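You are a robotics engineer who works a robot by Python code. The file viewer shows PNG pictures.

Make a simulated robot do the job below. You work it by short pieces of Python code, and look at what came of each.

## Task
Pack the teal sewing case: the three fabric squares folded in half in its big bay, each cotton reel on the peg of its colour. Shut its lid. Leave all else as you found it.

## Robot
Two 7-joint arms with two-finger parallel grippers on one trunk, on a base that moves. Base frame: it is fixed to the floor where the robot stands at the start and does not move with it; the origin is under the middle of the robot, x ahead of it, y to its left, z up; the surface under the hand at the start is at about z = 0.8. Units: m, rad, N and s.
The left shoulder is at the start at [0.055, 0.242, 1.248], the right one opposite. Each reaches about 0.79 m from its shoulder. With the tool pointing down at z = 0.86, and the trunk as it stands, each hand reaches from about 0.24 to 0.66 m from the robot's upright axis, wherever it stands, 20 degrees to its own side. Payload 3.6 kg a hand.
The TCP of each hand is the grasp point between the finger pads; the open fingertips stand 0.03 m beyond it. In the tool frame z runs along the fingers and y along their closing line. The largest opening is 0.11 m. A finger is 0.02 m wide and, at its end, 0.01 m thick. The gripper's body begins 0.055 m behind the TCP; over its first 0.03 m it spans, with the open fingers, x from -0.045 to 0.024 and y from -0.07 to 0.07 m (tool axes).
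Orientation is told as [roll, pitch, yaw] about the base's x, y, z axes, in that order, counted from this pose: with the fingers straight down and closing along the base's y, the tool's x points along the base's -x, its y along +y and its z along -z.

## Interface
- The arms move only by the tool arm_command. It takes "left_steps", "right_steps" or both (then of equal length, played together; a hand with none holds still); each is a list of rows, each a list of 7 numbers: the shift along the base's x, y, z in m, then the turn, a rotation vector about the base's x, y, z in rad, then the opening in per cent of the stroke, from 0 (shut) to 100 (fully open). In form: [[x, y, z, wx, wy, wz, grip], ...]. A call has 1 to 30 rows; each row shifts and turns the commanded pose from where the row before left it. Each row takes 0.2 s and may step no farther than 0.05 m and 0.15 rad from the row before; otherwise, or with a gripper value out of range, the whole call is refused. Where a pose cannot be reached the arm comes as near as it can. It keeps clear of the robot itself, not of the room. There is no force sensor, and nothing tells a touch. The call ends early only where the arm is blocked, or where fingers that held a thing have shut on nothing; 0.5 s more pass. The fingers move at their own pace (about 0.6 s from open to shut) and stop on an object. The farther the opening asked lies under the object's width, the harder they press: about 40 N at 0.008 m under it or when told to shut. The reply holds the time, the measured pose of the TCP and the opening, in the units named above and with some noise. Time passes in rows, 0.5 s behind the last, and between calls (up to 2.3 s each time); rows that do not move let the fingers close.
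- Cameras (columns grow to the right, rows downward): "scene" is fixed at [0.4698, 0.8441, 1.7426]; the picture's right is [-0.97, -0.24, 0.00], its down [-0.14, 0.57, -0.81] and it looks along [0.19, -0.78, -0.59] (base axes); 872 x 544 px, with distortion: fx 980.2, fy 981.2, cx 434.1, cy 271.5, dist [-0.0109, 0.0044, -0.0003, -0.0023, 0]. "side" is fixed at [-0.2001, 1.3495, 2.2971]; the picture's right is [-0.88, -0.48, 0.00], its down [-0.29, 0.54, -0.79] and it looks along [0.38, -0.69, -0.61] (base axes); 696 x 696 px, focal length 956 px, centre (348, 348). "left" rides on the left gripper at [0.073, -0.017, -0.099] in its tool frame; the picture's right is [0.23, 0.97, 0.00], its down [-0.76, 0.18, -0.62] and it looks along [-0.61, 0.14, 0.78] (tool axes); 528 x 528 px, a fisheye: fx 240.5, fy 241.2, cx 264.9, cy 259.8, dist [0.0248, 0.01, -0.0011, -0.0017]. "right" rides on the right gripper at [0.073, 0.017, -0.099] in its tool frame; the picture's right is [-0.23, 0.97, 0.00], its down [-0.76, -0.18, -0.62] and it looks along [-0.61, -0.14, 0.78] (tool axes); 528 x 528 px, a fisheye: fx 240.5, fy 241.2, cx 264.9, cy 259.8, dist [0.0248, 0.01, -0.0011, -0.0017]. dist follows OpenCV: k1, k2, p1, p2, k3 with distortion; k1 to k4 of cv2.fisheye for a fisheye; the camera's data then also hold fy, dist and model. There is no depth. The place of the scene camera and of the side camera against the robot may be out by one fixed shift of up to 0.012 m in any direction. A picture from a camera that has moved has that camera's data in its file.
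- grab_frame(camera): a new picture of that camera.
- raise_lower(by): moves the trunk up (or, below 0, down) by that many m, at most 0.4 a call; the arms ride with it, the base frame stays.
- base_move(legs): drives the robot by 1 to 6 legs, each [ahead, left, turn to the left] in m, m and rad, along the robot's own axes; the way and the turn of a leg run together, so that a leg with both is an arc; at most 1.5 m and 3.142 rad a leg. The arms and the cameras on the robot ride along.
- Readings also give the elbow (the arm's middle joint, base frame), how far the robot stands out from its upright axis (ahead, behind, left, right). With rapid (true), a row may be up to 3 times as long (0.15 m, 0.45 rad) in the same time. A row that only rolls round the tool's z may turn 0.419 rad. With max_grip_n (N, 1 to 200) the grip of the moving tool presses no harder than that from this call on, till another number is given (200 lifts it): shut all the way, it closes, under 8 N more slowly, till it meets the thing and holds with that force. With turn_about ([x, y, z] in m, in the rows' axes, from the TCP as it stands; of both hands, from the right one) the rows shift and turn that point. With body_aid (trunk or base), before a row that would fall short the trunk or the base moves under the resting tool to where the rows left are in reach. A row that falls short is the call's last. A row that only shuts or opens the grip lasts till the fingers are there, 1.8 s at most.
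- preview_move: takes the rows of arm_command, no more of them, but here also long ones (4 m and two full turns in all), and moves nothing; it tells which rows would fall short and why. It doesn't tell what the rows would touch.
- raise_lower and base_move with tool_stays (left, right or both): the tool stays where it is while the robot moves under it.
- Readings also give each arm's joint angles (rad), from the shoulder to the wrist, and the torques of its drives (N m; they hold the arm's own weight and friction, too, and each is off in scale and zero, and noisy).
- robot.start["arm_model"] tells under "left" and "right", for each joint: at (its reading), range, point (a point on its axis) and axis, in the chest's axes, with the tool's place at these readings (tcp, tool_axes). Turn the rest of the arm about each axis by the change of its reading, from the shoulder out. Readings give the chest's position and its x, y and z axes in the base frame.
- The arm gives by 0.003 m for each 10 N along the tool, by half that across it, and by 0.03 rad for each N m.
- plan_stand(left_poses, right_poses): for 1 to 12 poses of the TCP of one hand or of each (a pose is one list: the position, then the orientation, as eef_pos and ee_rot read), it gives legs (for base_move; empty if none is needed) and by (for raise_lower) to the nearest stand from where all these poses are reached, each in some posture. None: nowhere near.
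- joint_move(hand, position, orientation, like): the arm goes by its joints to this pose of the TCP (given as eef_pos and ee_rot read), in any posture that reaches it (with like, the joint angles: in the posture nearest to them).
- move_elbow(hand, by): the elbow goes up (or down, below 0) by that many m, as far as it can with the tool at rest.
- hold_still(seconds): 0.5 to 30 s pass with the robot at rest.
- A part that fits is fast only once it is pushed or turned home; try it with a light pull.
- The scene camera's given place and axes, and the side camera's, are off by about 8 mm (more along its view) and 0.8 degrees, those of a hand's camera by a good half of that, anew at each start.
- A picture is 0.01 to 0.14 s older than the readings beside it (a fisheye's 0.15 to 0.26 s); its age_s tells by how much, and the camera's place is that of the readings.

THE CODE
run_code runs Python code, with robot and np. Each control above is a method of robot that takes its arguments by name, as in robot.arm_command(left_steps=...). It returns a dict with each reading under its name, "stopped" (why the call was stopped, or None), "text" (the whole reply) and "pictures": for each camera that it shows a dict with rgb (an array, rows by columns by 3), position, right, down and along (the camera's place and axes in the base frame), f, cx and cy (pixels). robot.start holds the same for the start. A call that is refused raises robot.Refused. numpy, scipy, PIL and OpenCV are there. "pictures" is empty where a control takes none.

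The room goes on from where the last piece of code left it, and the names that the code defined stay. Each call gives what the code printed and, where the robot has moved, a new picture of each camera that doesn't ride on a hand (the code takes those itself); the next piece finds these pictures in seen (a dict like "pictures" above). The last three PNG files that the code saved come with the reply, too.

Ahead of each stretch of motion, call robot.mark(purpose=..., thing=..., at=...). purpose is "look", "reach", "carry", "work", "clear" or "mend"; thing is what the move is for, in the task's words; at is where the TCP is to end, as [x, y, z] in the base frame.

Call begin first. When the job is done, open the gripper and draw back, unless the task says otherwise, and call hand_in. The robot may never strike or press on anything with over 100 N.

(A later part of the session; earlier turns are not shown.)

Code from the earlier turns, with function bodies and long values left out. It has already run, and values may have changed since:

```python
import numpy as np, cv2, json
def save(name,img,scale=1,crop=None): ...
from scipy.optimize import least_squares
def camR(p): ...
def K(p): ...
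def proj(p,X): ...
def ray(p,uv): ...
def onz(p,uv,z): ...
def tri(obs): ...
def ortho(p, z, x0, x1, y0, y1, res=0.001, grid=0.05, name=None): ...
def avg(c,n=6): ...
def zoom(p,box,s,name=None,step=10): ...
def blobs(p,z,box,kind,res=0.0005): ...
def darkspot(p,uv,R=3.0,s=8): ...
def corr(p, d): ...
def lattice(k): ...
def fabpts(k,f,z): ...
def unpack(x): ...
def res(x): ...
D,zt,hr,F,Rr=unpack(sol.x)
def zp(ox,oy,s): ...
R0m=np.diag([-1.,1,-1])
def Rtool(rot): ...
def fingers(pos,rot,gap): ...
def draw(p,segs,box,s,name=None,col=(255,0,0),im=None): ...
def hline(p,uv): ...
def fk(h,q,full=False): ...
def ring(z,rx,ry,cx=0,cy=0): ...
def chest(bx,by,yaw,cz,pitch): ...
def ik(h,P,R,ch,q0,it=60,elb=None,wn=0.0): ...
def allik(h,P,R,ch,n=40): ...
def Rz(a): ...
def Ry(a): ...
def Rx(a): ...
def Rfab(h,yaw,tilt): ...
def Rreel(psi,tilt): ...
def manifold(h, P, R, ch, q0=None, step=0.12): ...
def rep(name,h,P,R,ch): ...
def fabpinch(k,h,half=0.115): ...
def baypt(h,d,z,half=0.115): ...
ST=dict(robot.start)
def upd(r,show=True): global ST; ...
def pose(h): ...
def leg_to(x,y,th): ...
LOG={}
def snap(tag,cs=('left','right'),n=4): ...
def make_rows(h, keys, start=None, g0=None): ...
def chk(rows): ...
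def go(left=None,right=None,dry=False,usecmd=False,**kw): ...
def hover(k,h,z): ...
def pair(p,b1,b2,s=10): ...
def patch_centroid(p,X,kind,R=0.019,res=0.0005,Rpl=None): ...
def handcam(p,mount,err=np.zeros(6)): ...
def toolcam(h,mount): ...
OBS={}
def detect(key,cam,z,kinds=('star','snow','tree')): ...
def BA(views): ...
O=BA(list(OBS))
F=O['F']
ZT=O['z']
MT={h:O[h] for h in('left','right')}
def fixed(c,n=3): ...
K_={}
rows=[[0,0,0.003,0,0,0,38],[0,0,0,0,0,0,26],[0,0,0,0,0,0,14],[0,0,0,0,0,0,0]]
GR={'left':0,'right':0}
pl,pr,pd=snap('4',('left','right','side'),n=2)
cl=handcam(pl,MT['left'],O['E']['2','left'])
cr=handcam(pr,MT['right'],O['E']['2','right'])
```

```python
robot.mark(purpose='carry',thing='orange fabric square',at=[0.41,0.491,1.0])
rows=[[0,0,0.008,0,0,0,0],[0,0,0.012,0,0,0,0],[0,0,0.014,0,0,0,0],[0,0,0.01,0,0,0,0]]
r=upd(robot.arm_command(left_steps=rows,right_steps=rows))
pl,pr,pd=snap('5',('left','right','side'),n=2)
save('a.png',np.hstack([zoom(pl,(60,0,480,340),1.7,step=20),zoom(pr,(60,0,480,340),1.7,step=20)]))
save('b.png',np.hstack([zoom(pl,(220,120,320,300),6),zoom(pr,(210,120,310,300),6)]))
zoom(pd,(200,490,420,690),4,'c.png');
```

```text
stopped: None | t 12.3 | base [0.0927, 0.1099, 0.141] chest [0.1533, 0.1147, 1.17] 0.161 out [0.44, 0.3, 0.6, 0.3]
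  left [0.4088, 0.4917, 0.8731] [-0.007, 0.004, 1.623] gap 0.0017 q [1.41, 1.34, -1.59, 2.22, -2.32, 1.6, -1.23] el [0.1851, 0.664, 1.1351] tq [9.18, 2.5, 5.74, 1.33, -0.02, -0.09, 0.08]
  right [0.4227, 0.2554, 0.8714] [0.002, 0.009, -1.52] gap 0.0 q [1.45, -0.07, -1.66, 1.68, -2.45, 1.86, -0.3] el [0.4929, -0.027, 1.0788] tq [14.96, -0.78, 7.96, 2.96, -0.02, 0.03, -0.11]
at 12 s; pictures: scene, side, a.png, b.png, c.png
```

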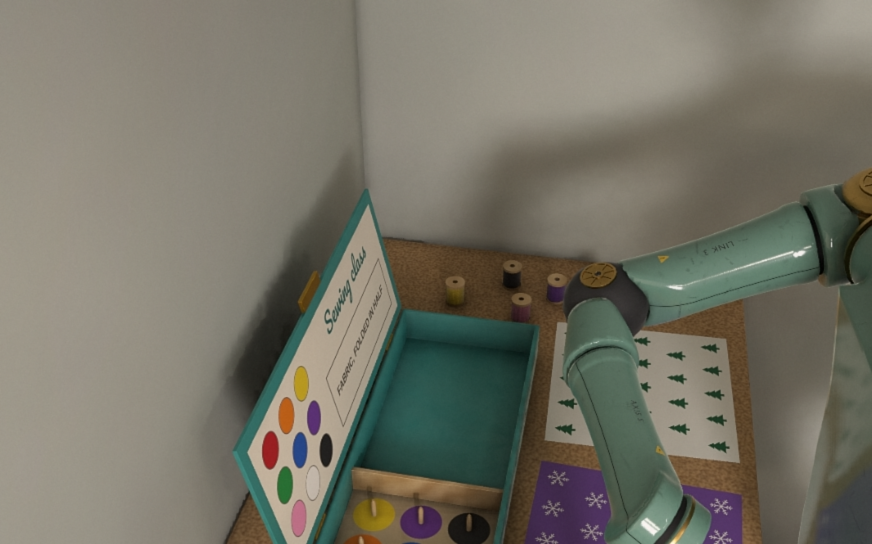

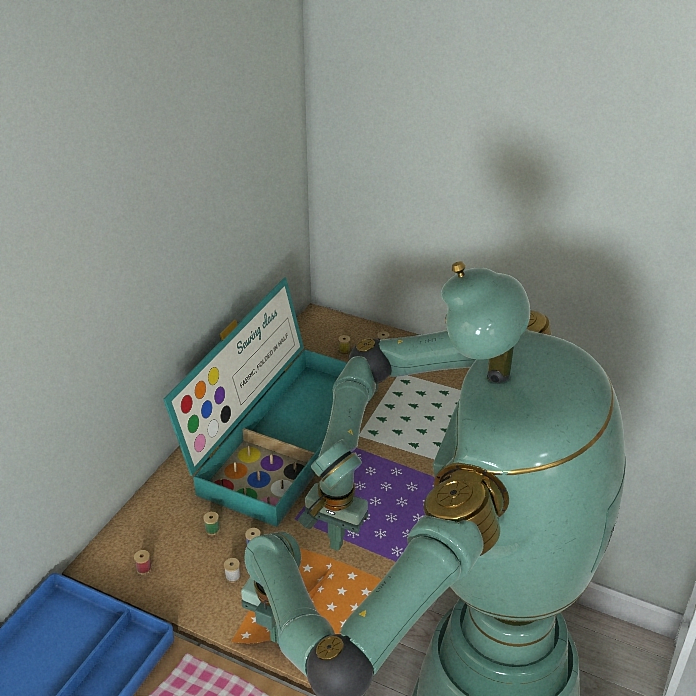

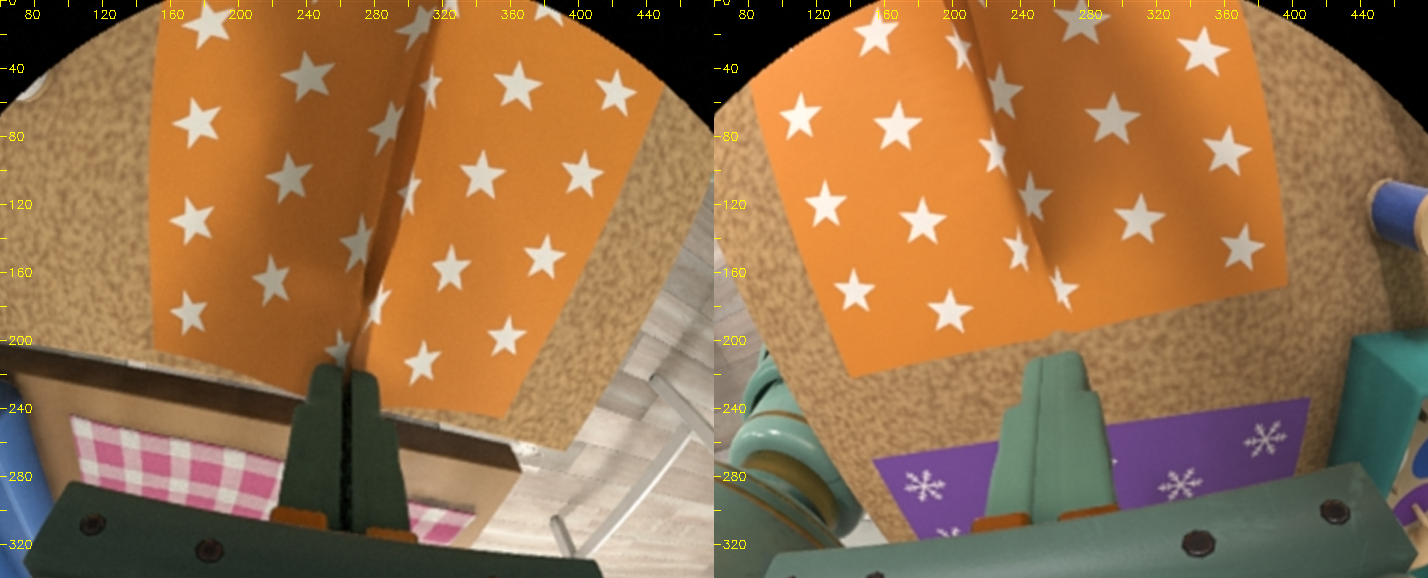

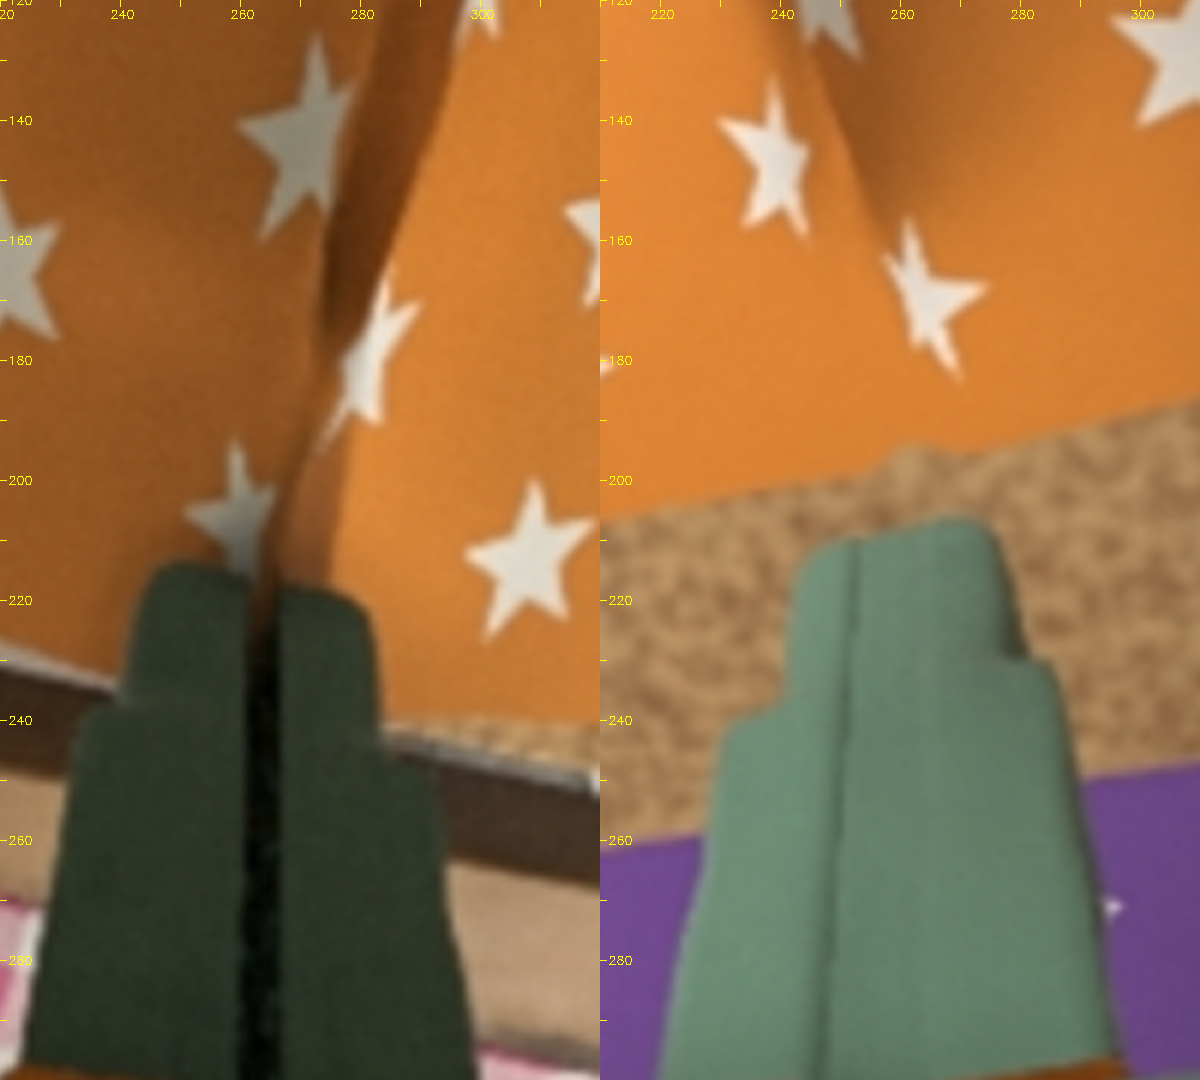

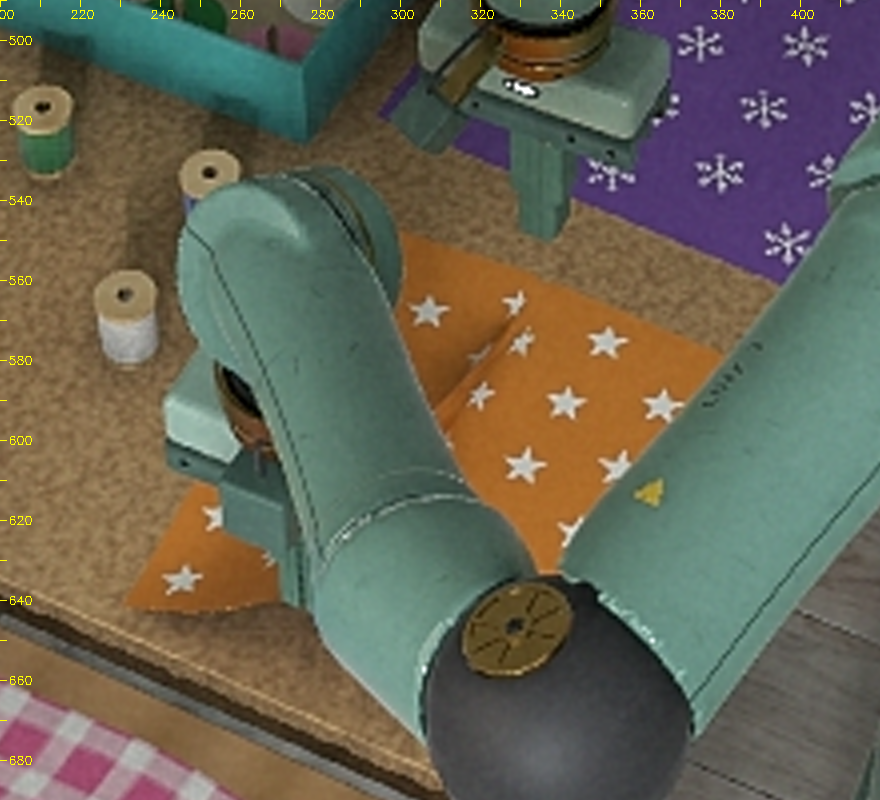

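```python
pl,pr,pd=snap('5b',('left','right','side'),n=4)
cl=handcam(pl,MT['left'],O['E']['2','left']);cr=handcam(pr,MT['right'],O['E']['2','right'])
save('a.png',np.hstack([ortho(cl,0.797,0.27,0.57,0.33,0.55,res=0.0003,grid=0.025),ortho(cr,0.797,0.27,0.57,0.22,0.44,res=0.0003,grid=0.025)]))
def enh(im,lo=1,hi=99):
    a,b=np.percentile(im,[lo,hi]);return np.clip((im-a)/(b-a)*255,0,255).astype(np.uint8)
g=np.hstack([zoom(pl,(200,0,380,260),4,step=0),zoom(pr,(160,0,340,260),4,step=0)])[...,0].astype(float)
save('b.png',enh(g,3,97))
# height of the tips over the drawn cloth at the touch
for h in('left','right'):
    p=LOG['3',h];c=handcam(p,MT[h],O['E']['2',h]);detect(('3',h),c,0.7962,('star',));ob=OBS['3',h];FP=fabpts('star',F['star'],0.7962)
    s=least_squares(lambda e:((proj(handcam(p,MT[h],e),[FP[i] for k,i,u in ob])-[u for k,i,u in ob])).ravel(),np.zeros(6),x_scale=0.01)
    print(h,len(ob),s.x,np.abs(s.fun).max(),'tips z',p['tcp'][2]+s.x[2]-0.03)
```

```text
left 16 [ 0.0012 -0.0013 -0.0012  0.0054  0.0138 -0.002 ] 0.8673172568687164 tips z 0.8010318720383056
right 14 [-0.0008  0.0031  0.0017  0.001   0.0057  0.0009] 1.0300133715527409 tips z 0.8017937456689324
at 12 s; pictures: a.png, b.png
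```

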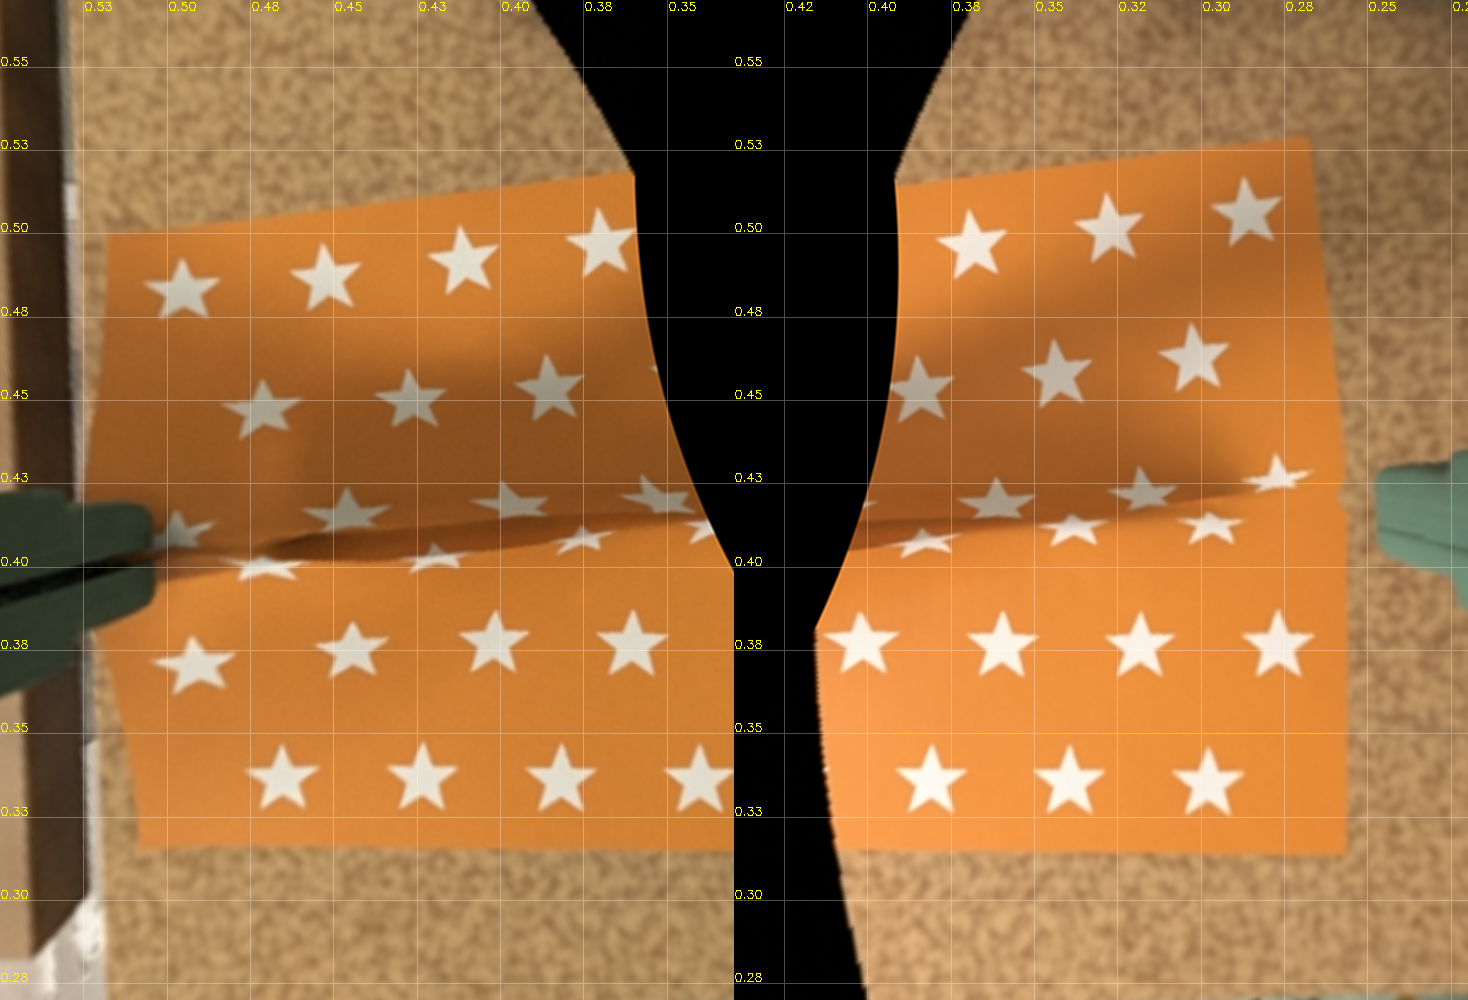

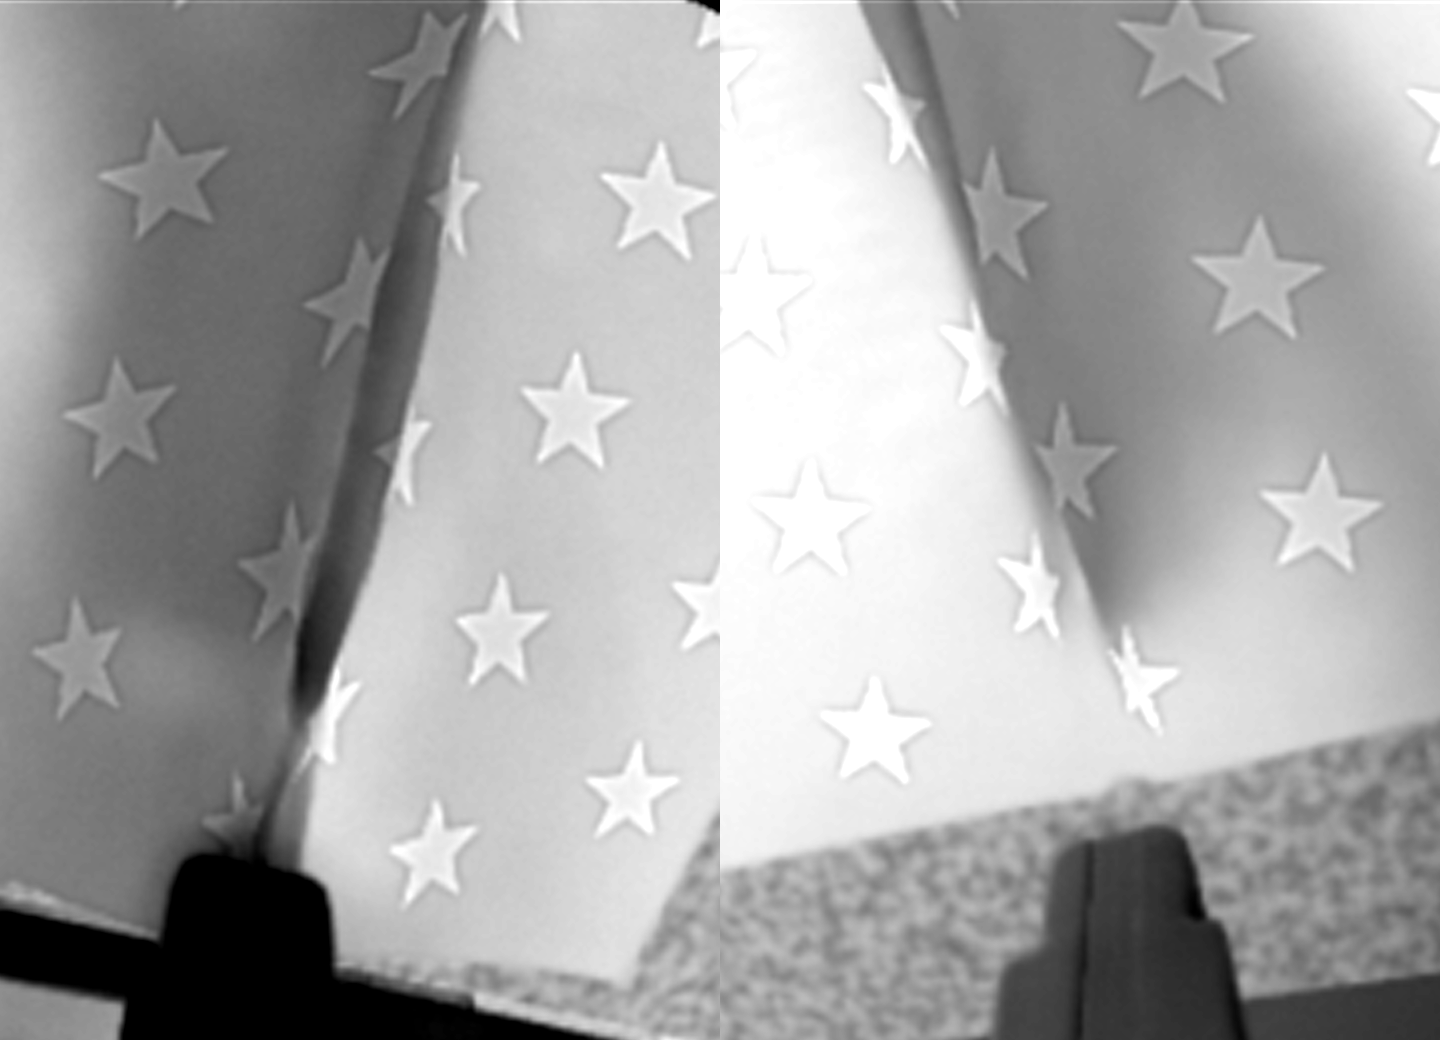

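```python
robot.mark(purpose='mend',thing='orange fabric square',at=[0.42,0.258,0.828])
Rr_=Rfab('right',F['star'][2],0)
r=go(None,[(2,[0.4205,0.2575,0.857],Rr_,28),(6,[0.420,0.258,0.828],Rr_,28)])
pr,=snap('6',('right',),n=2)
zoom(pr,(150,100,380,300),5,'b.png');
```

```text
{'right_steps': (6, np.float64(0.0088), np.float64(0.005))}
stopped: None | t 14.0 | base [0.0927, 0.1099, 0.141] chest [0.1531, 0.1144, 1.1702] 0.161 out [0.43, 0.3, 0.6, 0.3]
  left [0.4093, 0.4909, 0.8738] [-0.007, 0.004, 1.624] gap 0.0017 q [1.41, 1.34, -1.59, 2.22, -2.32, 1.6, -1.23] el [0.1861, 0.664, 1.1349] tq [8.72, 2.39, 5.7, 1.62, -0.05, -0.15, 0.03]
  right [0.4207, 0.2586, 0.8301] [-0.002, -0.005, -1.519] gap 0.0302 q [1.38, -0.1, -1.72, 1.6, -2.48, 1.79, -0.29] el [0.483, -0.0209, 1.057] tq [11.73, -1.18, 5.58, 2.44, 0.09, -0.13, -0.18]
{"right joints allow a turn about the tool's z of": [3.491, -2.967]} []
at 14 s; pictures: scene, side, b.png
```

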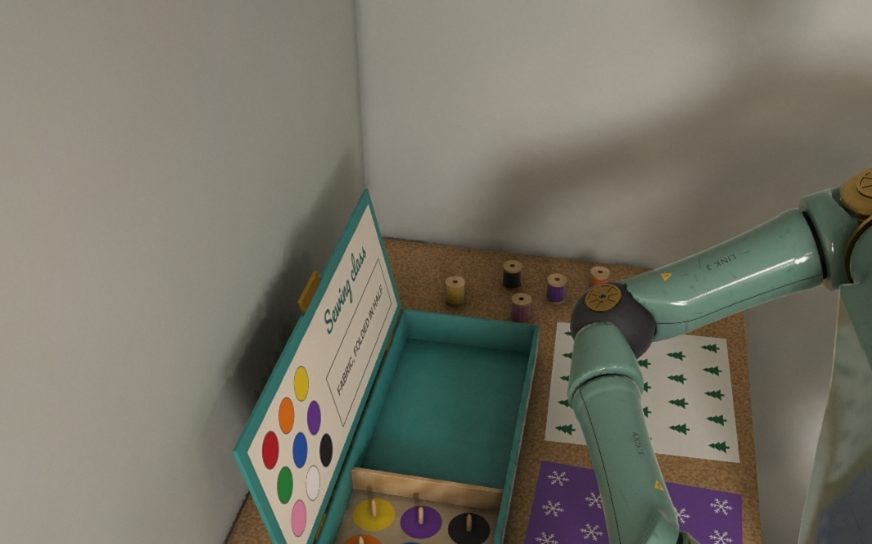

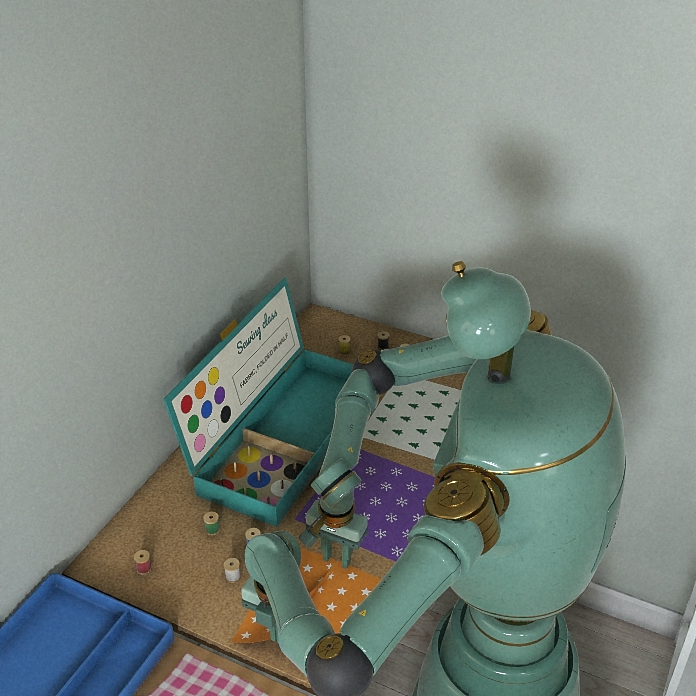

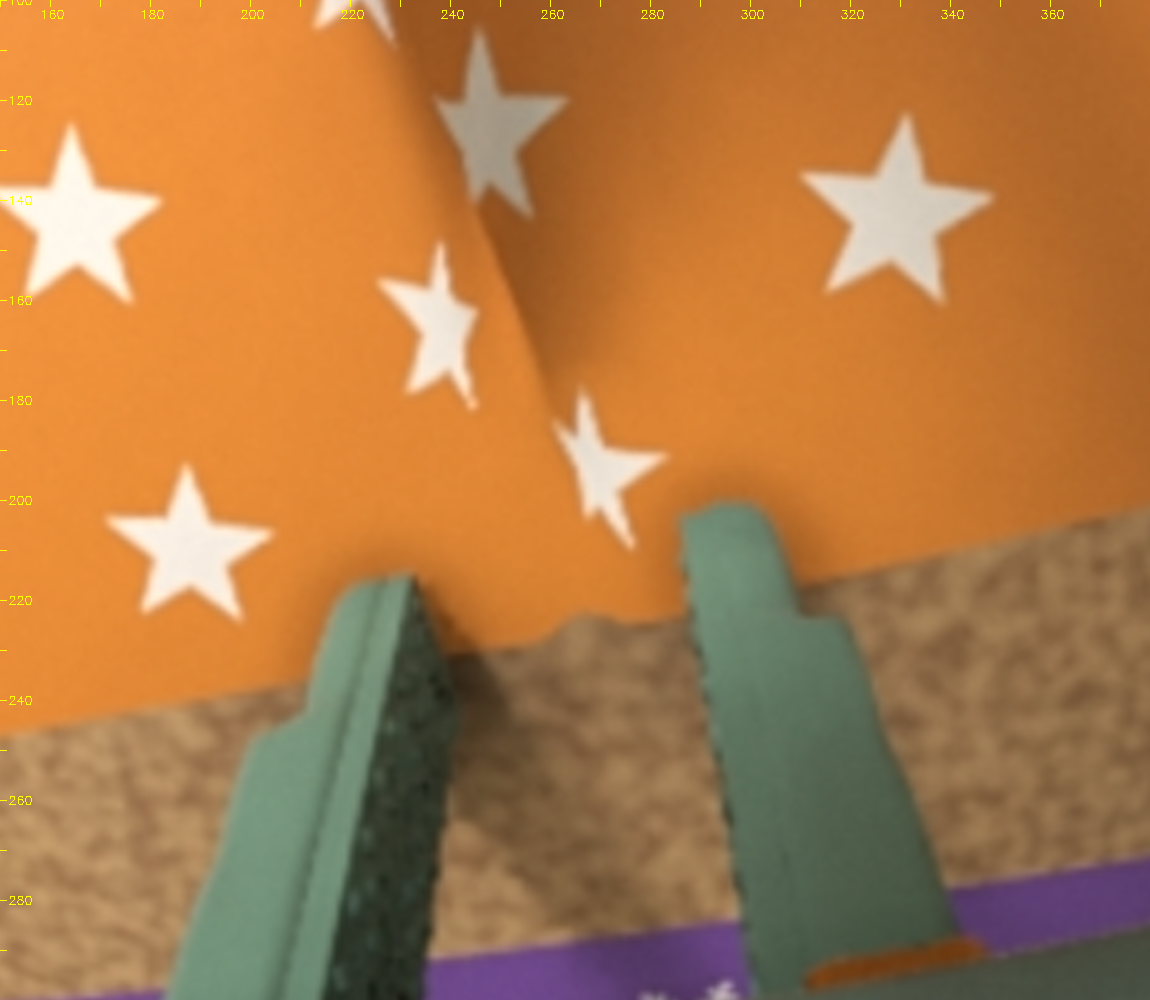

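```python
rows=[[0,0,0.0005,0,0,0,14],[0,0,0,0,0,0,0]]
r=upd(robot.arm_command(right_steps=rows,max_grip_n=20));GR['right']=0
pr,=snap('7',('right',),n=2)
zoom(pr,(150,100,380,300),5,'b.png');
```

```text
stopped: None | t 15.8 | base [0.0927, 0.1099, 0.141] chest [0.1531, 0.1147, 1.17] 0.161 out [0.43, 0.3, 0.6, 0.3]
  left [0.4092, 0.4911, 0.8737] [-0.007, 0.004, 1.624] gap 0.0017 q [1.41, 1.34, -1.59, 2.22, -2.32, 1.6, -1.23] el [0.1861, 0.664, 1.1349] tq [8.94, 2.73, 5.6, 1.64, 0.0, -0.11, 0.05]
  right [0.4208, 0.2585, 0.8302] [0.002, 0.0, -1.512] gap 0.0 q [1.38, -0.09, -1.72, 1.61, -2.48, 1.78, -0.3] el [0.484, -0.0221, 1.0568] tq [13.27, -0.16, 5.85, 2.97, 0.18, 0.3, -0.16]
at 16 s; pictures: scene, side, b.png
```

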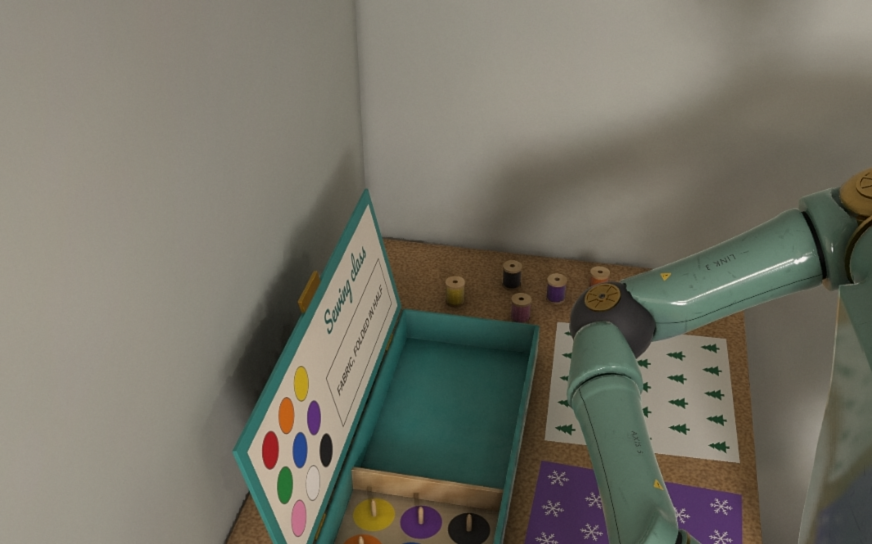

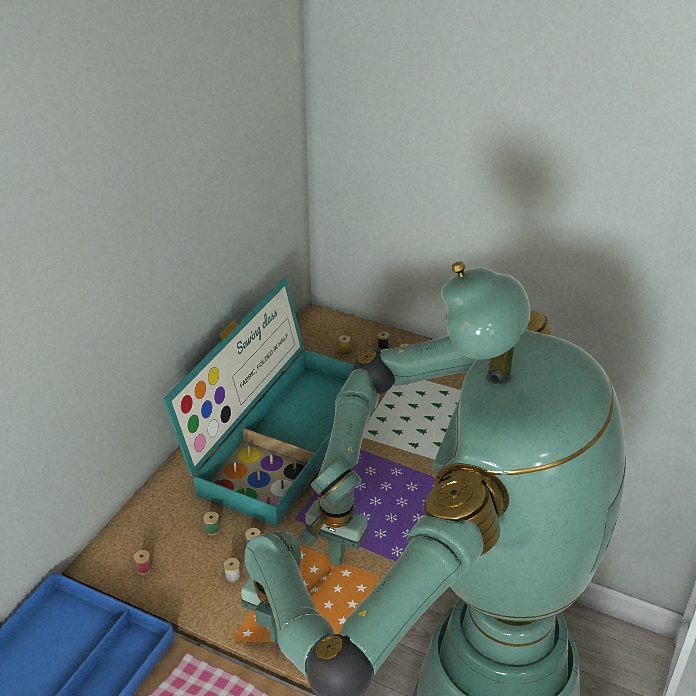

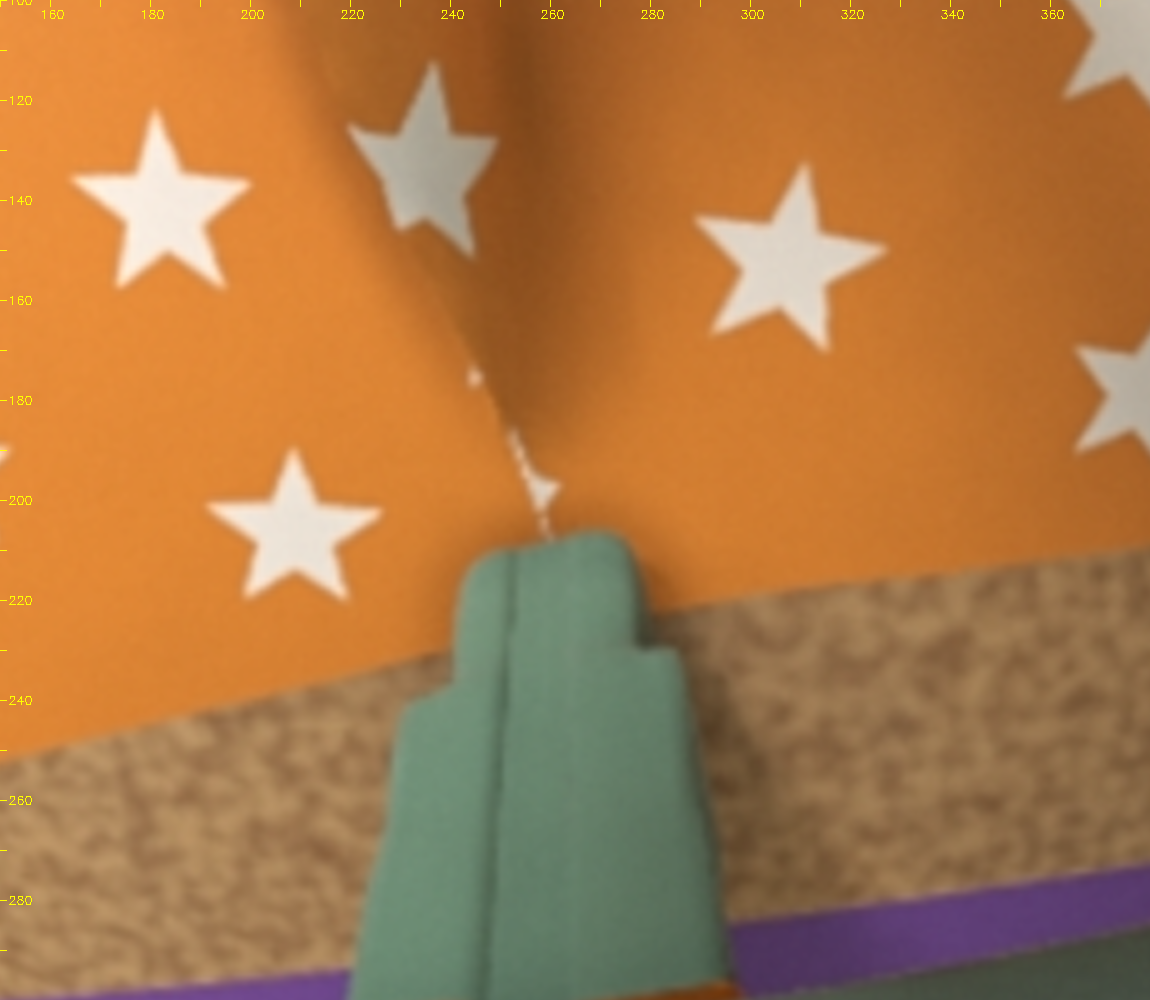

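```python
pl,pr,pd=snap('7b',('left','right','side'),n=8)
zoom(pd,(285,520,385,640),9,'c.png')
save('a.png',np.hstack([zoom(pl,(120,0,440,300),2.2,step=20),zoom(pr,(100,0,420,300),2.2,step=20)]))
# height of the cork surface against the drawn cloth, from the right camera's views
def corkz(k1,k2,box):
    cs=[handcam(LOG[k],MT[k[1]],O['E'].get(k,O['E']['2',k[1]])) for k in (k1,k2)]
    best=[]
    for z in np.arange(0.788,0.803,0.001):
        a,b=[cv2.GaussianBlur(ortho(c,z,*box,res=0.0005,grid=0).astype(np.float32).mean(2),(0,0),2) for c in cs]
        a-=cv2.GaussianBlur(a,(0,0),10);b-=cv2.GaussianBlur(b,(0,0),10)
        best.append((round(z,3),round(float((a*b).sum()/np.sqrt((a*a).sum()*(b*b).sum())),2)))
    return best
print(corkz(('1','left'),('1','right'),(0.33,0.53,0.21,0.24)))
print(corkz(('1','left'),('2','right'),(0.34,0.38,0.215,0.24)))
print(corkz(('1','left'),('2','left'),(0.55,0.565,0.43,0.5)))
```

```text
[(np.float64(0.788), -0.18), (np.float64(0.789), -0.21), (np.float64(0.79), -0.2), (np.float64(0.791), -0.12), (np.float64(0.792), 0.06), (np.float64(0.793), 0.34), (np.float64(0.794), 0.64), (np.float64(0.795), 0.88), (np.float64(0.796), 0.97), (np.float64(0.797), 0.87), (np.float64(0.798), 0.62), (np.float64(0.799), 0.33), (np.float64(0.8), 0.06), (np.float64(0.801), -0.11), (np.float64(0.802), -0.19), (np.float64(0.803), -0.19)]
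[(np.float64(0.788), 0.02), (np.float64(0.789), 0.07), (np.float64(0.79), 0.11), (np.float64(0.791), 0.16), (np.float64(0.792), 0.2), (np.float64(0.793), 0.23), (np.float64(0.794), 0.25), (np.float64(0.795), 0.26), (np.float64(0.796), 0.25), (np.float64(0.797), 0.23), (np.float64(0.798), 0.2), (np.float64(0.799), 0.16), (np.float64(0.8), 0.13), (np.float64(0.801), 0.09), (np.float64(0.802), 0.06), (np.float64(0.803), 0.04)]
[(np.float64(0.788), 0.69), (np.float64(0.789), 0.74), (np.float64(0.79), 0.79), (np.float64(0.791), 0.83), (np.float64(0.792), 0.86), (np.float64(0.793), 0.88), (np.float64(0.794), 0.89), (np.float64(0.795), 0.9), (np.float64(0.796), 0.91), (np.float64(0.797), 0.91), (np.float64(0.798), 0.89), (np.float64(0.799), 0.86), (np.float64(0.8), 0.82), (np.float64(0.801), 0.78), (np.float64(0.802), 0.74), (np.float64(0.803), 0.7)]
at 16 s; pictures: c.png, a.png
```

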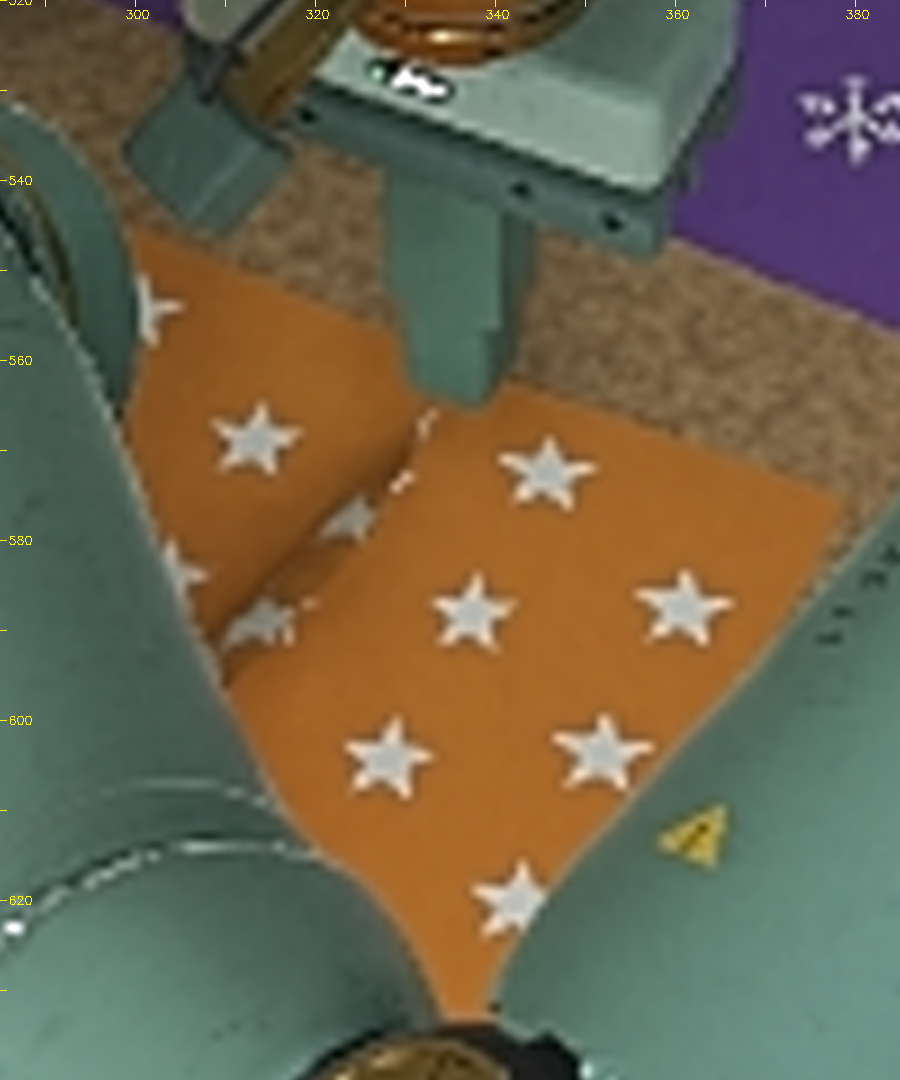

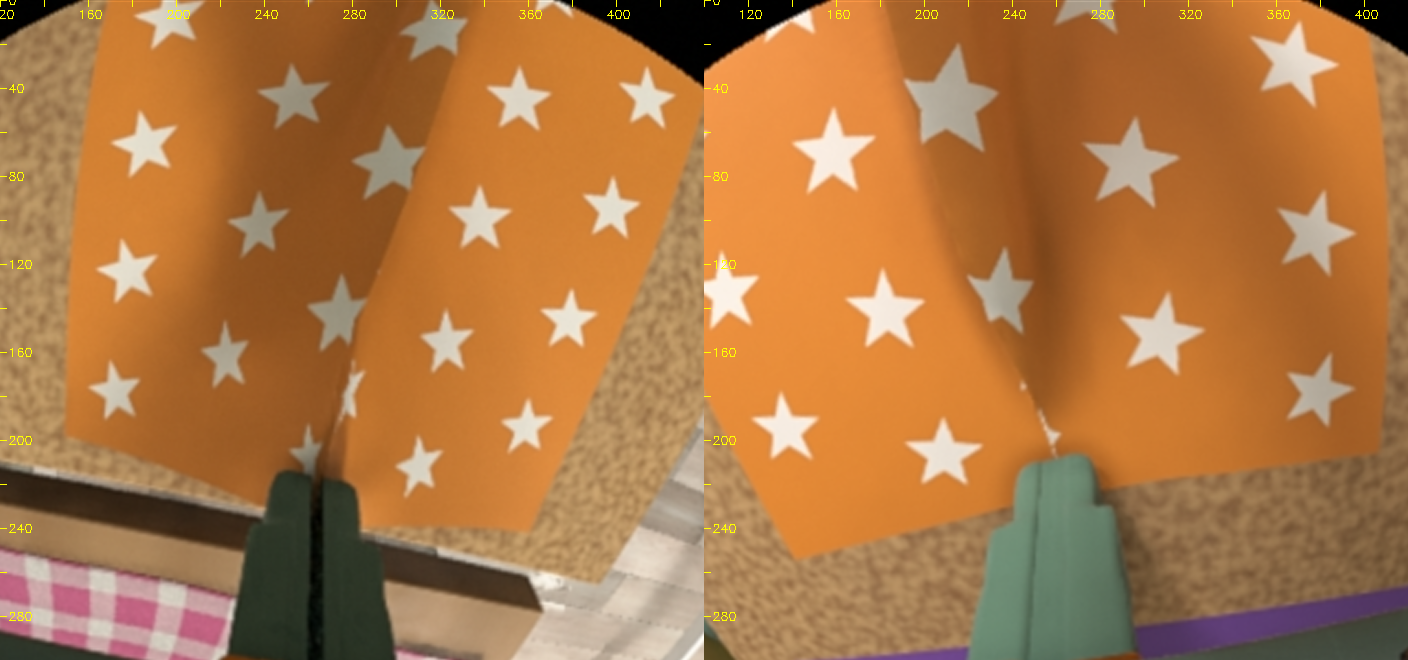

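```python
ZT=0.796
cl=handcam(pl,MT['left'],O['E']['2','left']);cr=handcam(pr,MT['right'],np.array([-0.0008,0.0031,0.0017,0.001,0.0057,0.0009]));cd=corr(pd,D['side'])
z9=zp(285,520,9)
print('r3 #2',tri([(cr,(235.5,132)),(cd,z9(348,520))]))
print('r3 #3',tri([(cr,(212,47)),(cd,z9(257,620))]),tri([(cr,(212,47)),(cl,(317,14))]))
print('r5 #1',tri([(cr,(208.8,205.5)),(cd,z9(546,473))]))
print('r5 #2',tri([(cr,(182,140)),(cd,z9(471,613))]))
print('r2 #1',tri([(cr,(307.5,152.5)),(cd,z9(255,440))]))
print('tip',tri([(cr,(260.5,208.5)),(cd,z9(446,403))]), pose('right')[0])
```

```text
r3 #2 (array([0.4167, 0.3163, 0.8089]), [[-0.4, 0.5], [-0.2, 0.1]])
r3 #3 (array([0.4162, 0.3558, 0.8195]), [[-0.4, 0.4], [-0.1, 0.0]]) (array([0.4161, 0.3562, 0.8181]), [[-0.1, 0.0], [-0.1, -0.0]])
r5 #1 (array([0.3899, 0.2759, 0.7966]), [[-0.0, 0.2], [-0.0, 0.1]])
r5 #2 (array([0.3859, 0.3175, 0.7972]), [[-0.3, 0.6], [-0.2, 0.1]])
r2 #1 (array([0.4509, 0.2976, 0.7956]), [[-0.3, 0.2], [-0.1, 0.0]])
tip (array([0.4198, 0.2668, 0.7933]), [[0.0, -0.1], [0.0, -0.0]]) [0.4208 0.2585 0.8302]
at 16 s; pictures: none, as the robot has not moved
```

```python
def Rfab2(h,yaw,tilt,lean):
    # lean: the hand's body leans outward, away from the other hand
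    s=-1 if h=='left' else 1
    return Rz(yaw)@Ry(-tilt)@Rx(s*lean)@Rz(np.pi/2 if h=='left' else -np.pi/2)@R0m
def tcp_from_tip(tip,R): return np.array(tip,float)-0.03*R[:,2]
yw=0.05
Rr_=Rfab2('right',yw,0,0.2);Rl_=Rfab2('left',yw,0,0.05)
print(Rr_[:,2],Rl_[:,2])
pl0=pose('left')[0]
tipR=np.array([0.4165,0.288,0.8035]);tipL=pl0+[0,-0.012,0.05-0.03]
KR=[(2,[0.420,0.260,0.846],Rfab2('right',yw,0,0.04),22),(5,tcp_from_tip(tipR+[0,-0.003,0.014],Rr_),Rr_,33),(8,tcp_from_tip(tipR,Rr_),Rr_,33)]
KL=[(2,pl0+[0,0,0.003],pose('left')[1],0),(6,tcp_from_tip(tipL,Rl_),Rl_,0),(8,tcp_from_tip(tipL,Rl_),Rl_,0)]
robot.mark(purpose='mend',thing='orange fabric square',at=KR[-1][1].tolist())
r=go(KL,KR,max_grip_n=200)
pl,pr,pd=snap('8',('left','right','side'),n=3)
zoom(pd,(225,490,405,670),5,'c.png')
save('a.png',np.hstack([zoom(pl,(120,0,440,300),2.2,step=20),zoom(pr,(100,0,420,300),2.2,step=20)]))
```

```text
[-0.0099  0.1984 -0.9801] [ 0.0025 -0.0499 -0.9988]
{'left_steps': (8, np.float64(0.0164), np.float64(0.016)), 'right_steps': (8, np.float64(0.0087), np.float64(0.071))}
stopped: None | t 18.0 | base [0.0927, 0.1099, 0.141] chest [0.1532, 0.1147, 1.1702] 0.161 out [0.43, 0.3, 0.61, 0.3]
  left [0.409, 0.4813, 0.9235] [0.002, 0.049, 1.625] gap 0.0017 q [1.5, 1.37, -1.51, 2.27, -2.21, 1.72, -1.29] el [0.1809, 0.6659, 1.1469] tq [8.66, 2.25, 5.86, 1.3, 0.0, -0.07, 0.08]
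  right [0.4166, 0.2818, 0.8311] [-0.004, 0.189, -1.528] gap 0.0361 q [1.3, -0.05, -1.65, 1.66, -2.54, 1.64, -0.23] el [0.4789, -0.0369, 1.0351] tq [14.7, -2.02, 6.81, 3.57, 0.12, 0.09, -0.14]
{"left joints allow a turn about the tool's z of": [1.745, -4.363], "right joints allow a turn about the tool's z of": [3.491, -3.142]} []
at 18 s; pictures: scene, side, c.png, a.png
```

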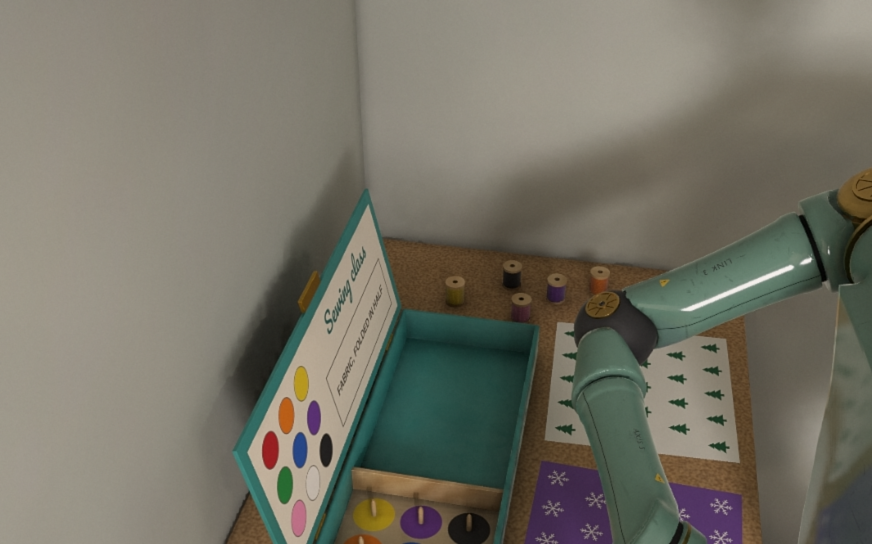

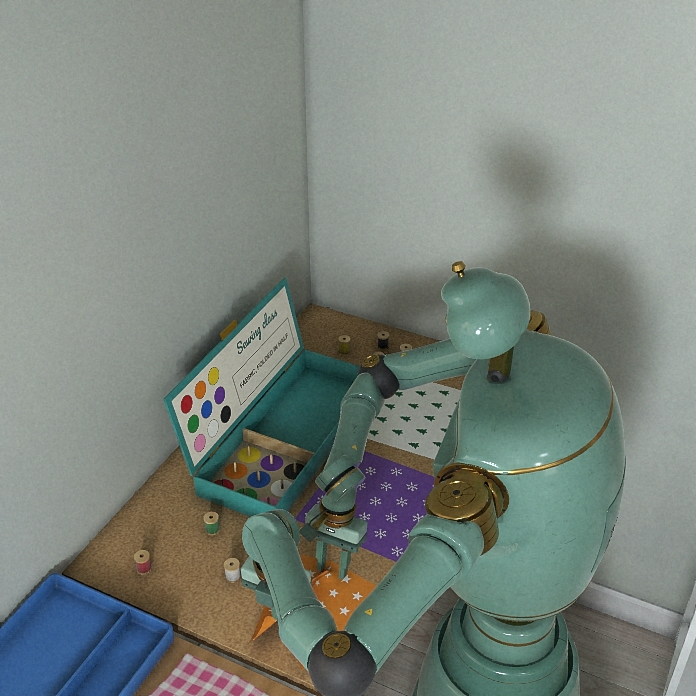

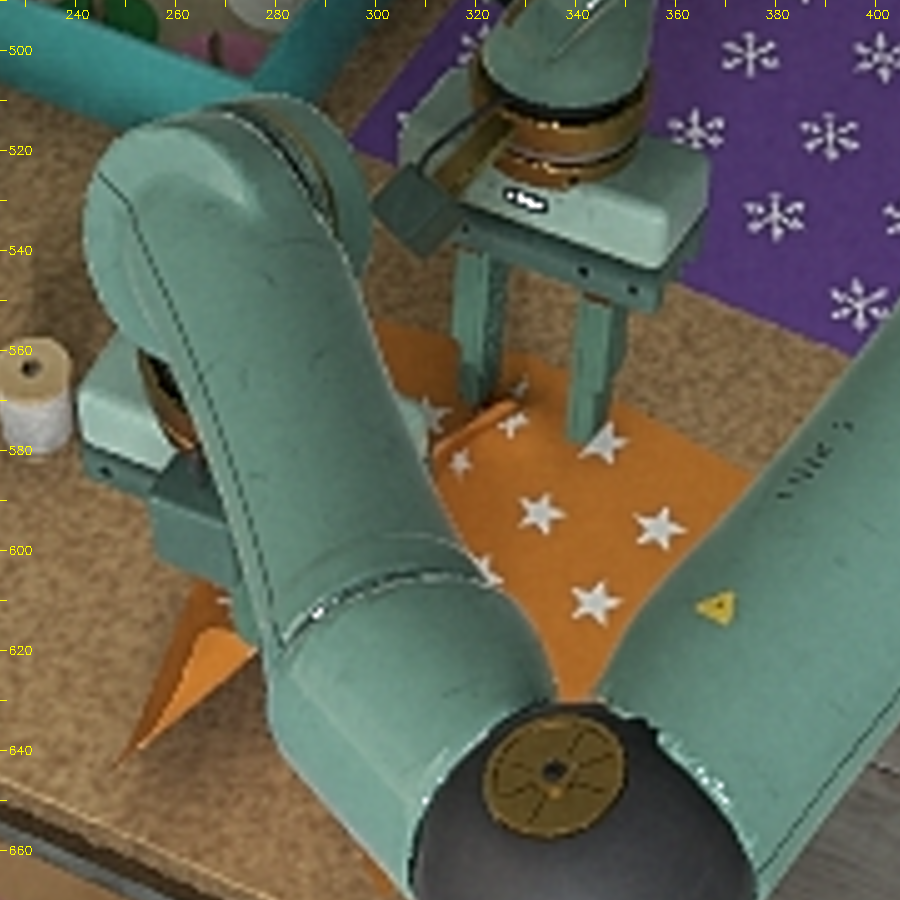

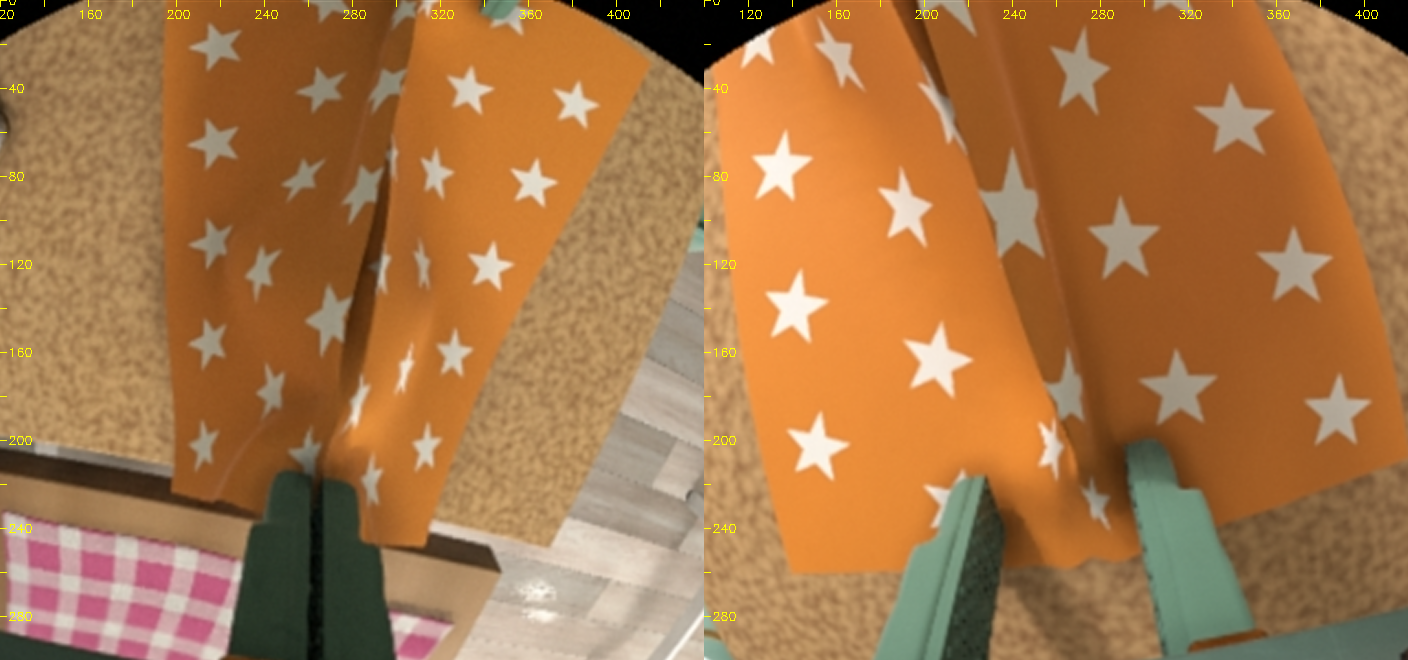

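```python
ER=np.array([-0.0008,0.0031,0.001,0.002,0.004,0.001])
pr,pd=snap('8b',('right','side'),n=8)
cr=handcam(pr,MT['right'],ER);cd=corr(pd,D['side'])
pR,RR=pose('right');pR=pR+ER[:3]
sg=[(pR+RR@np.array(a),pR+RR@np.array(b)) for a,b in [((.0094,0,.03),(-.0094,0,.03)),((.0094,0,.03),(.0094,0,0)),((-.0094,0,.03),(-.0094,0,0))]]
draw(cd,sg,(300,545,360,600),16,'c.png');draw(cr,sg,(200,120,330,270),7,'a.png')
print('r4',tri([(cr,(257.3,203.5)),(cd,(327.4,574.6))]));print('r3',tri([(cr,(278,228)),(cd,(328.6,567.6))]))
print('r4 2',tri([(cr,(208,52)),(cd,(317,582.4))]))
print(sg[0])
```

```text
r4 (array([0.4153, 0.3033, 0.8054]), [[0.2, -0.3], [0.1, -0.0]])
r3 (array([0.4238, 0.2847, 0.8011]), [[-0.4, 0.7], [-0.2, 0.1]])
r4 2 (array([0.4092, 0.3669, 0.8555]), [[-15.6, 14.2], [-3.7, -0.1]])
(array([0.415 , 0.2998, 0.8044]), array([0.4158, 0.2813, 0.8009]))
at 18 s; pictures: c.png, a.png
```

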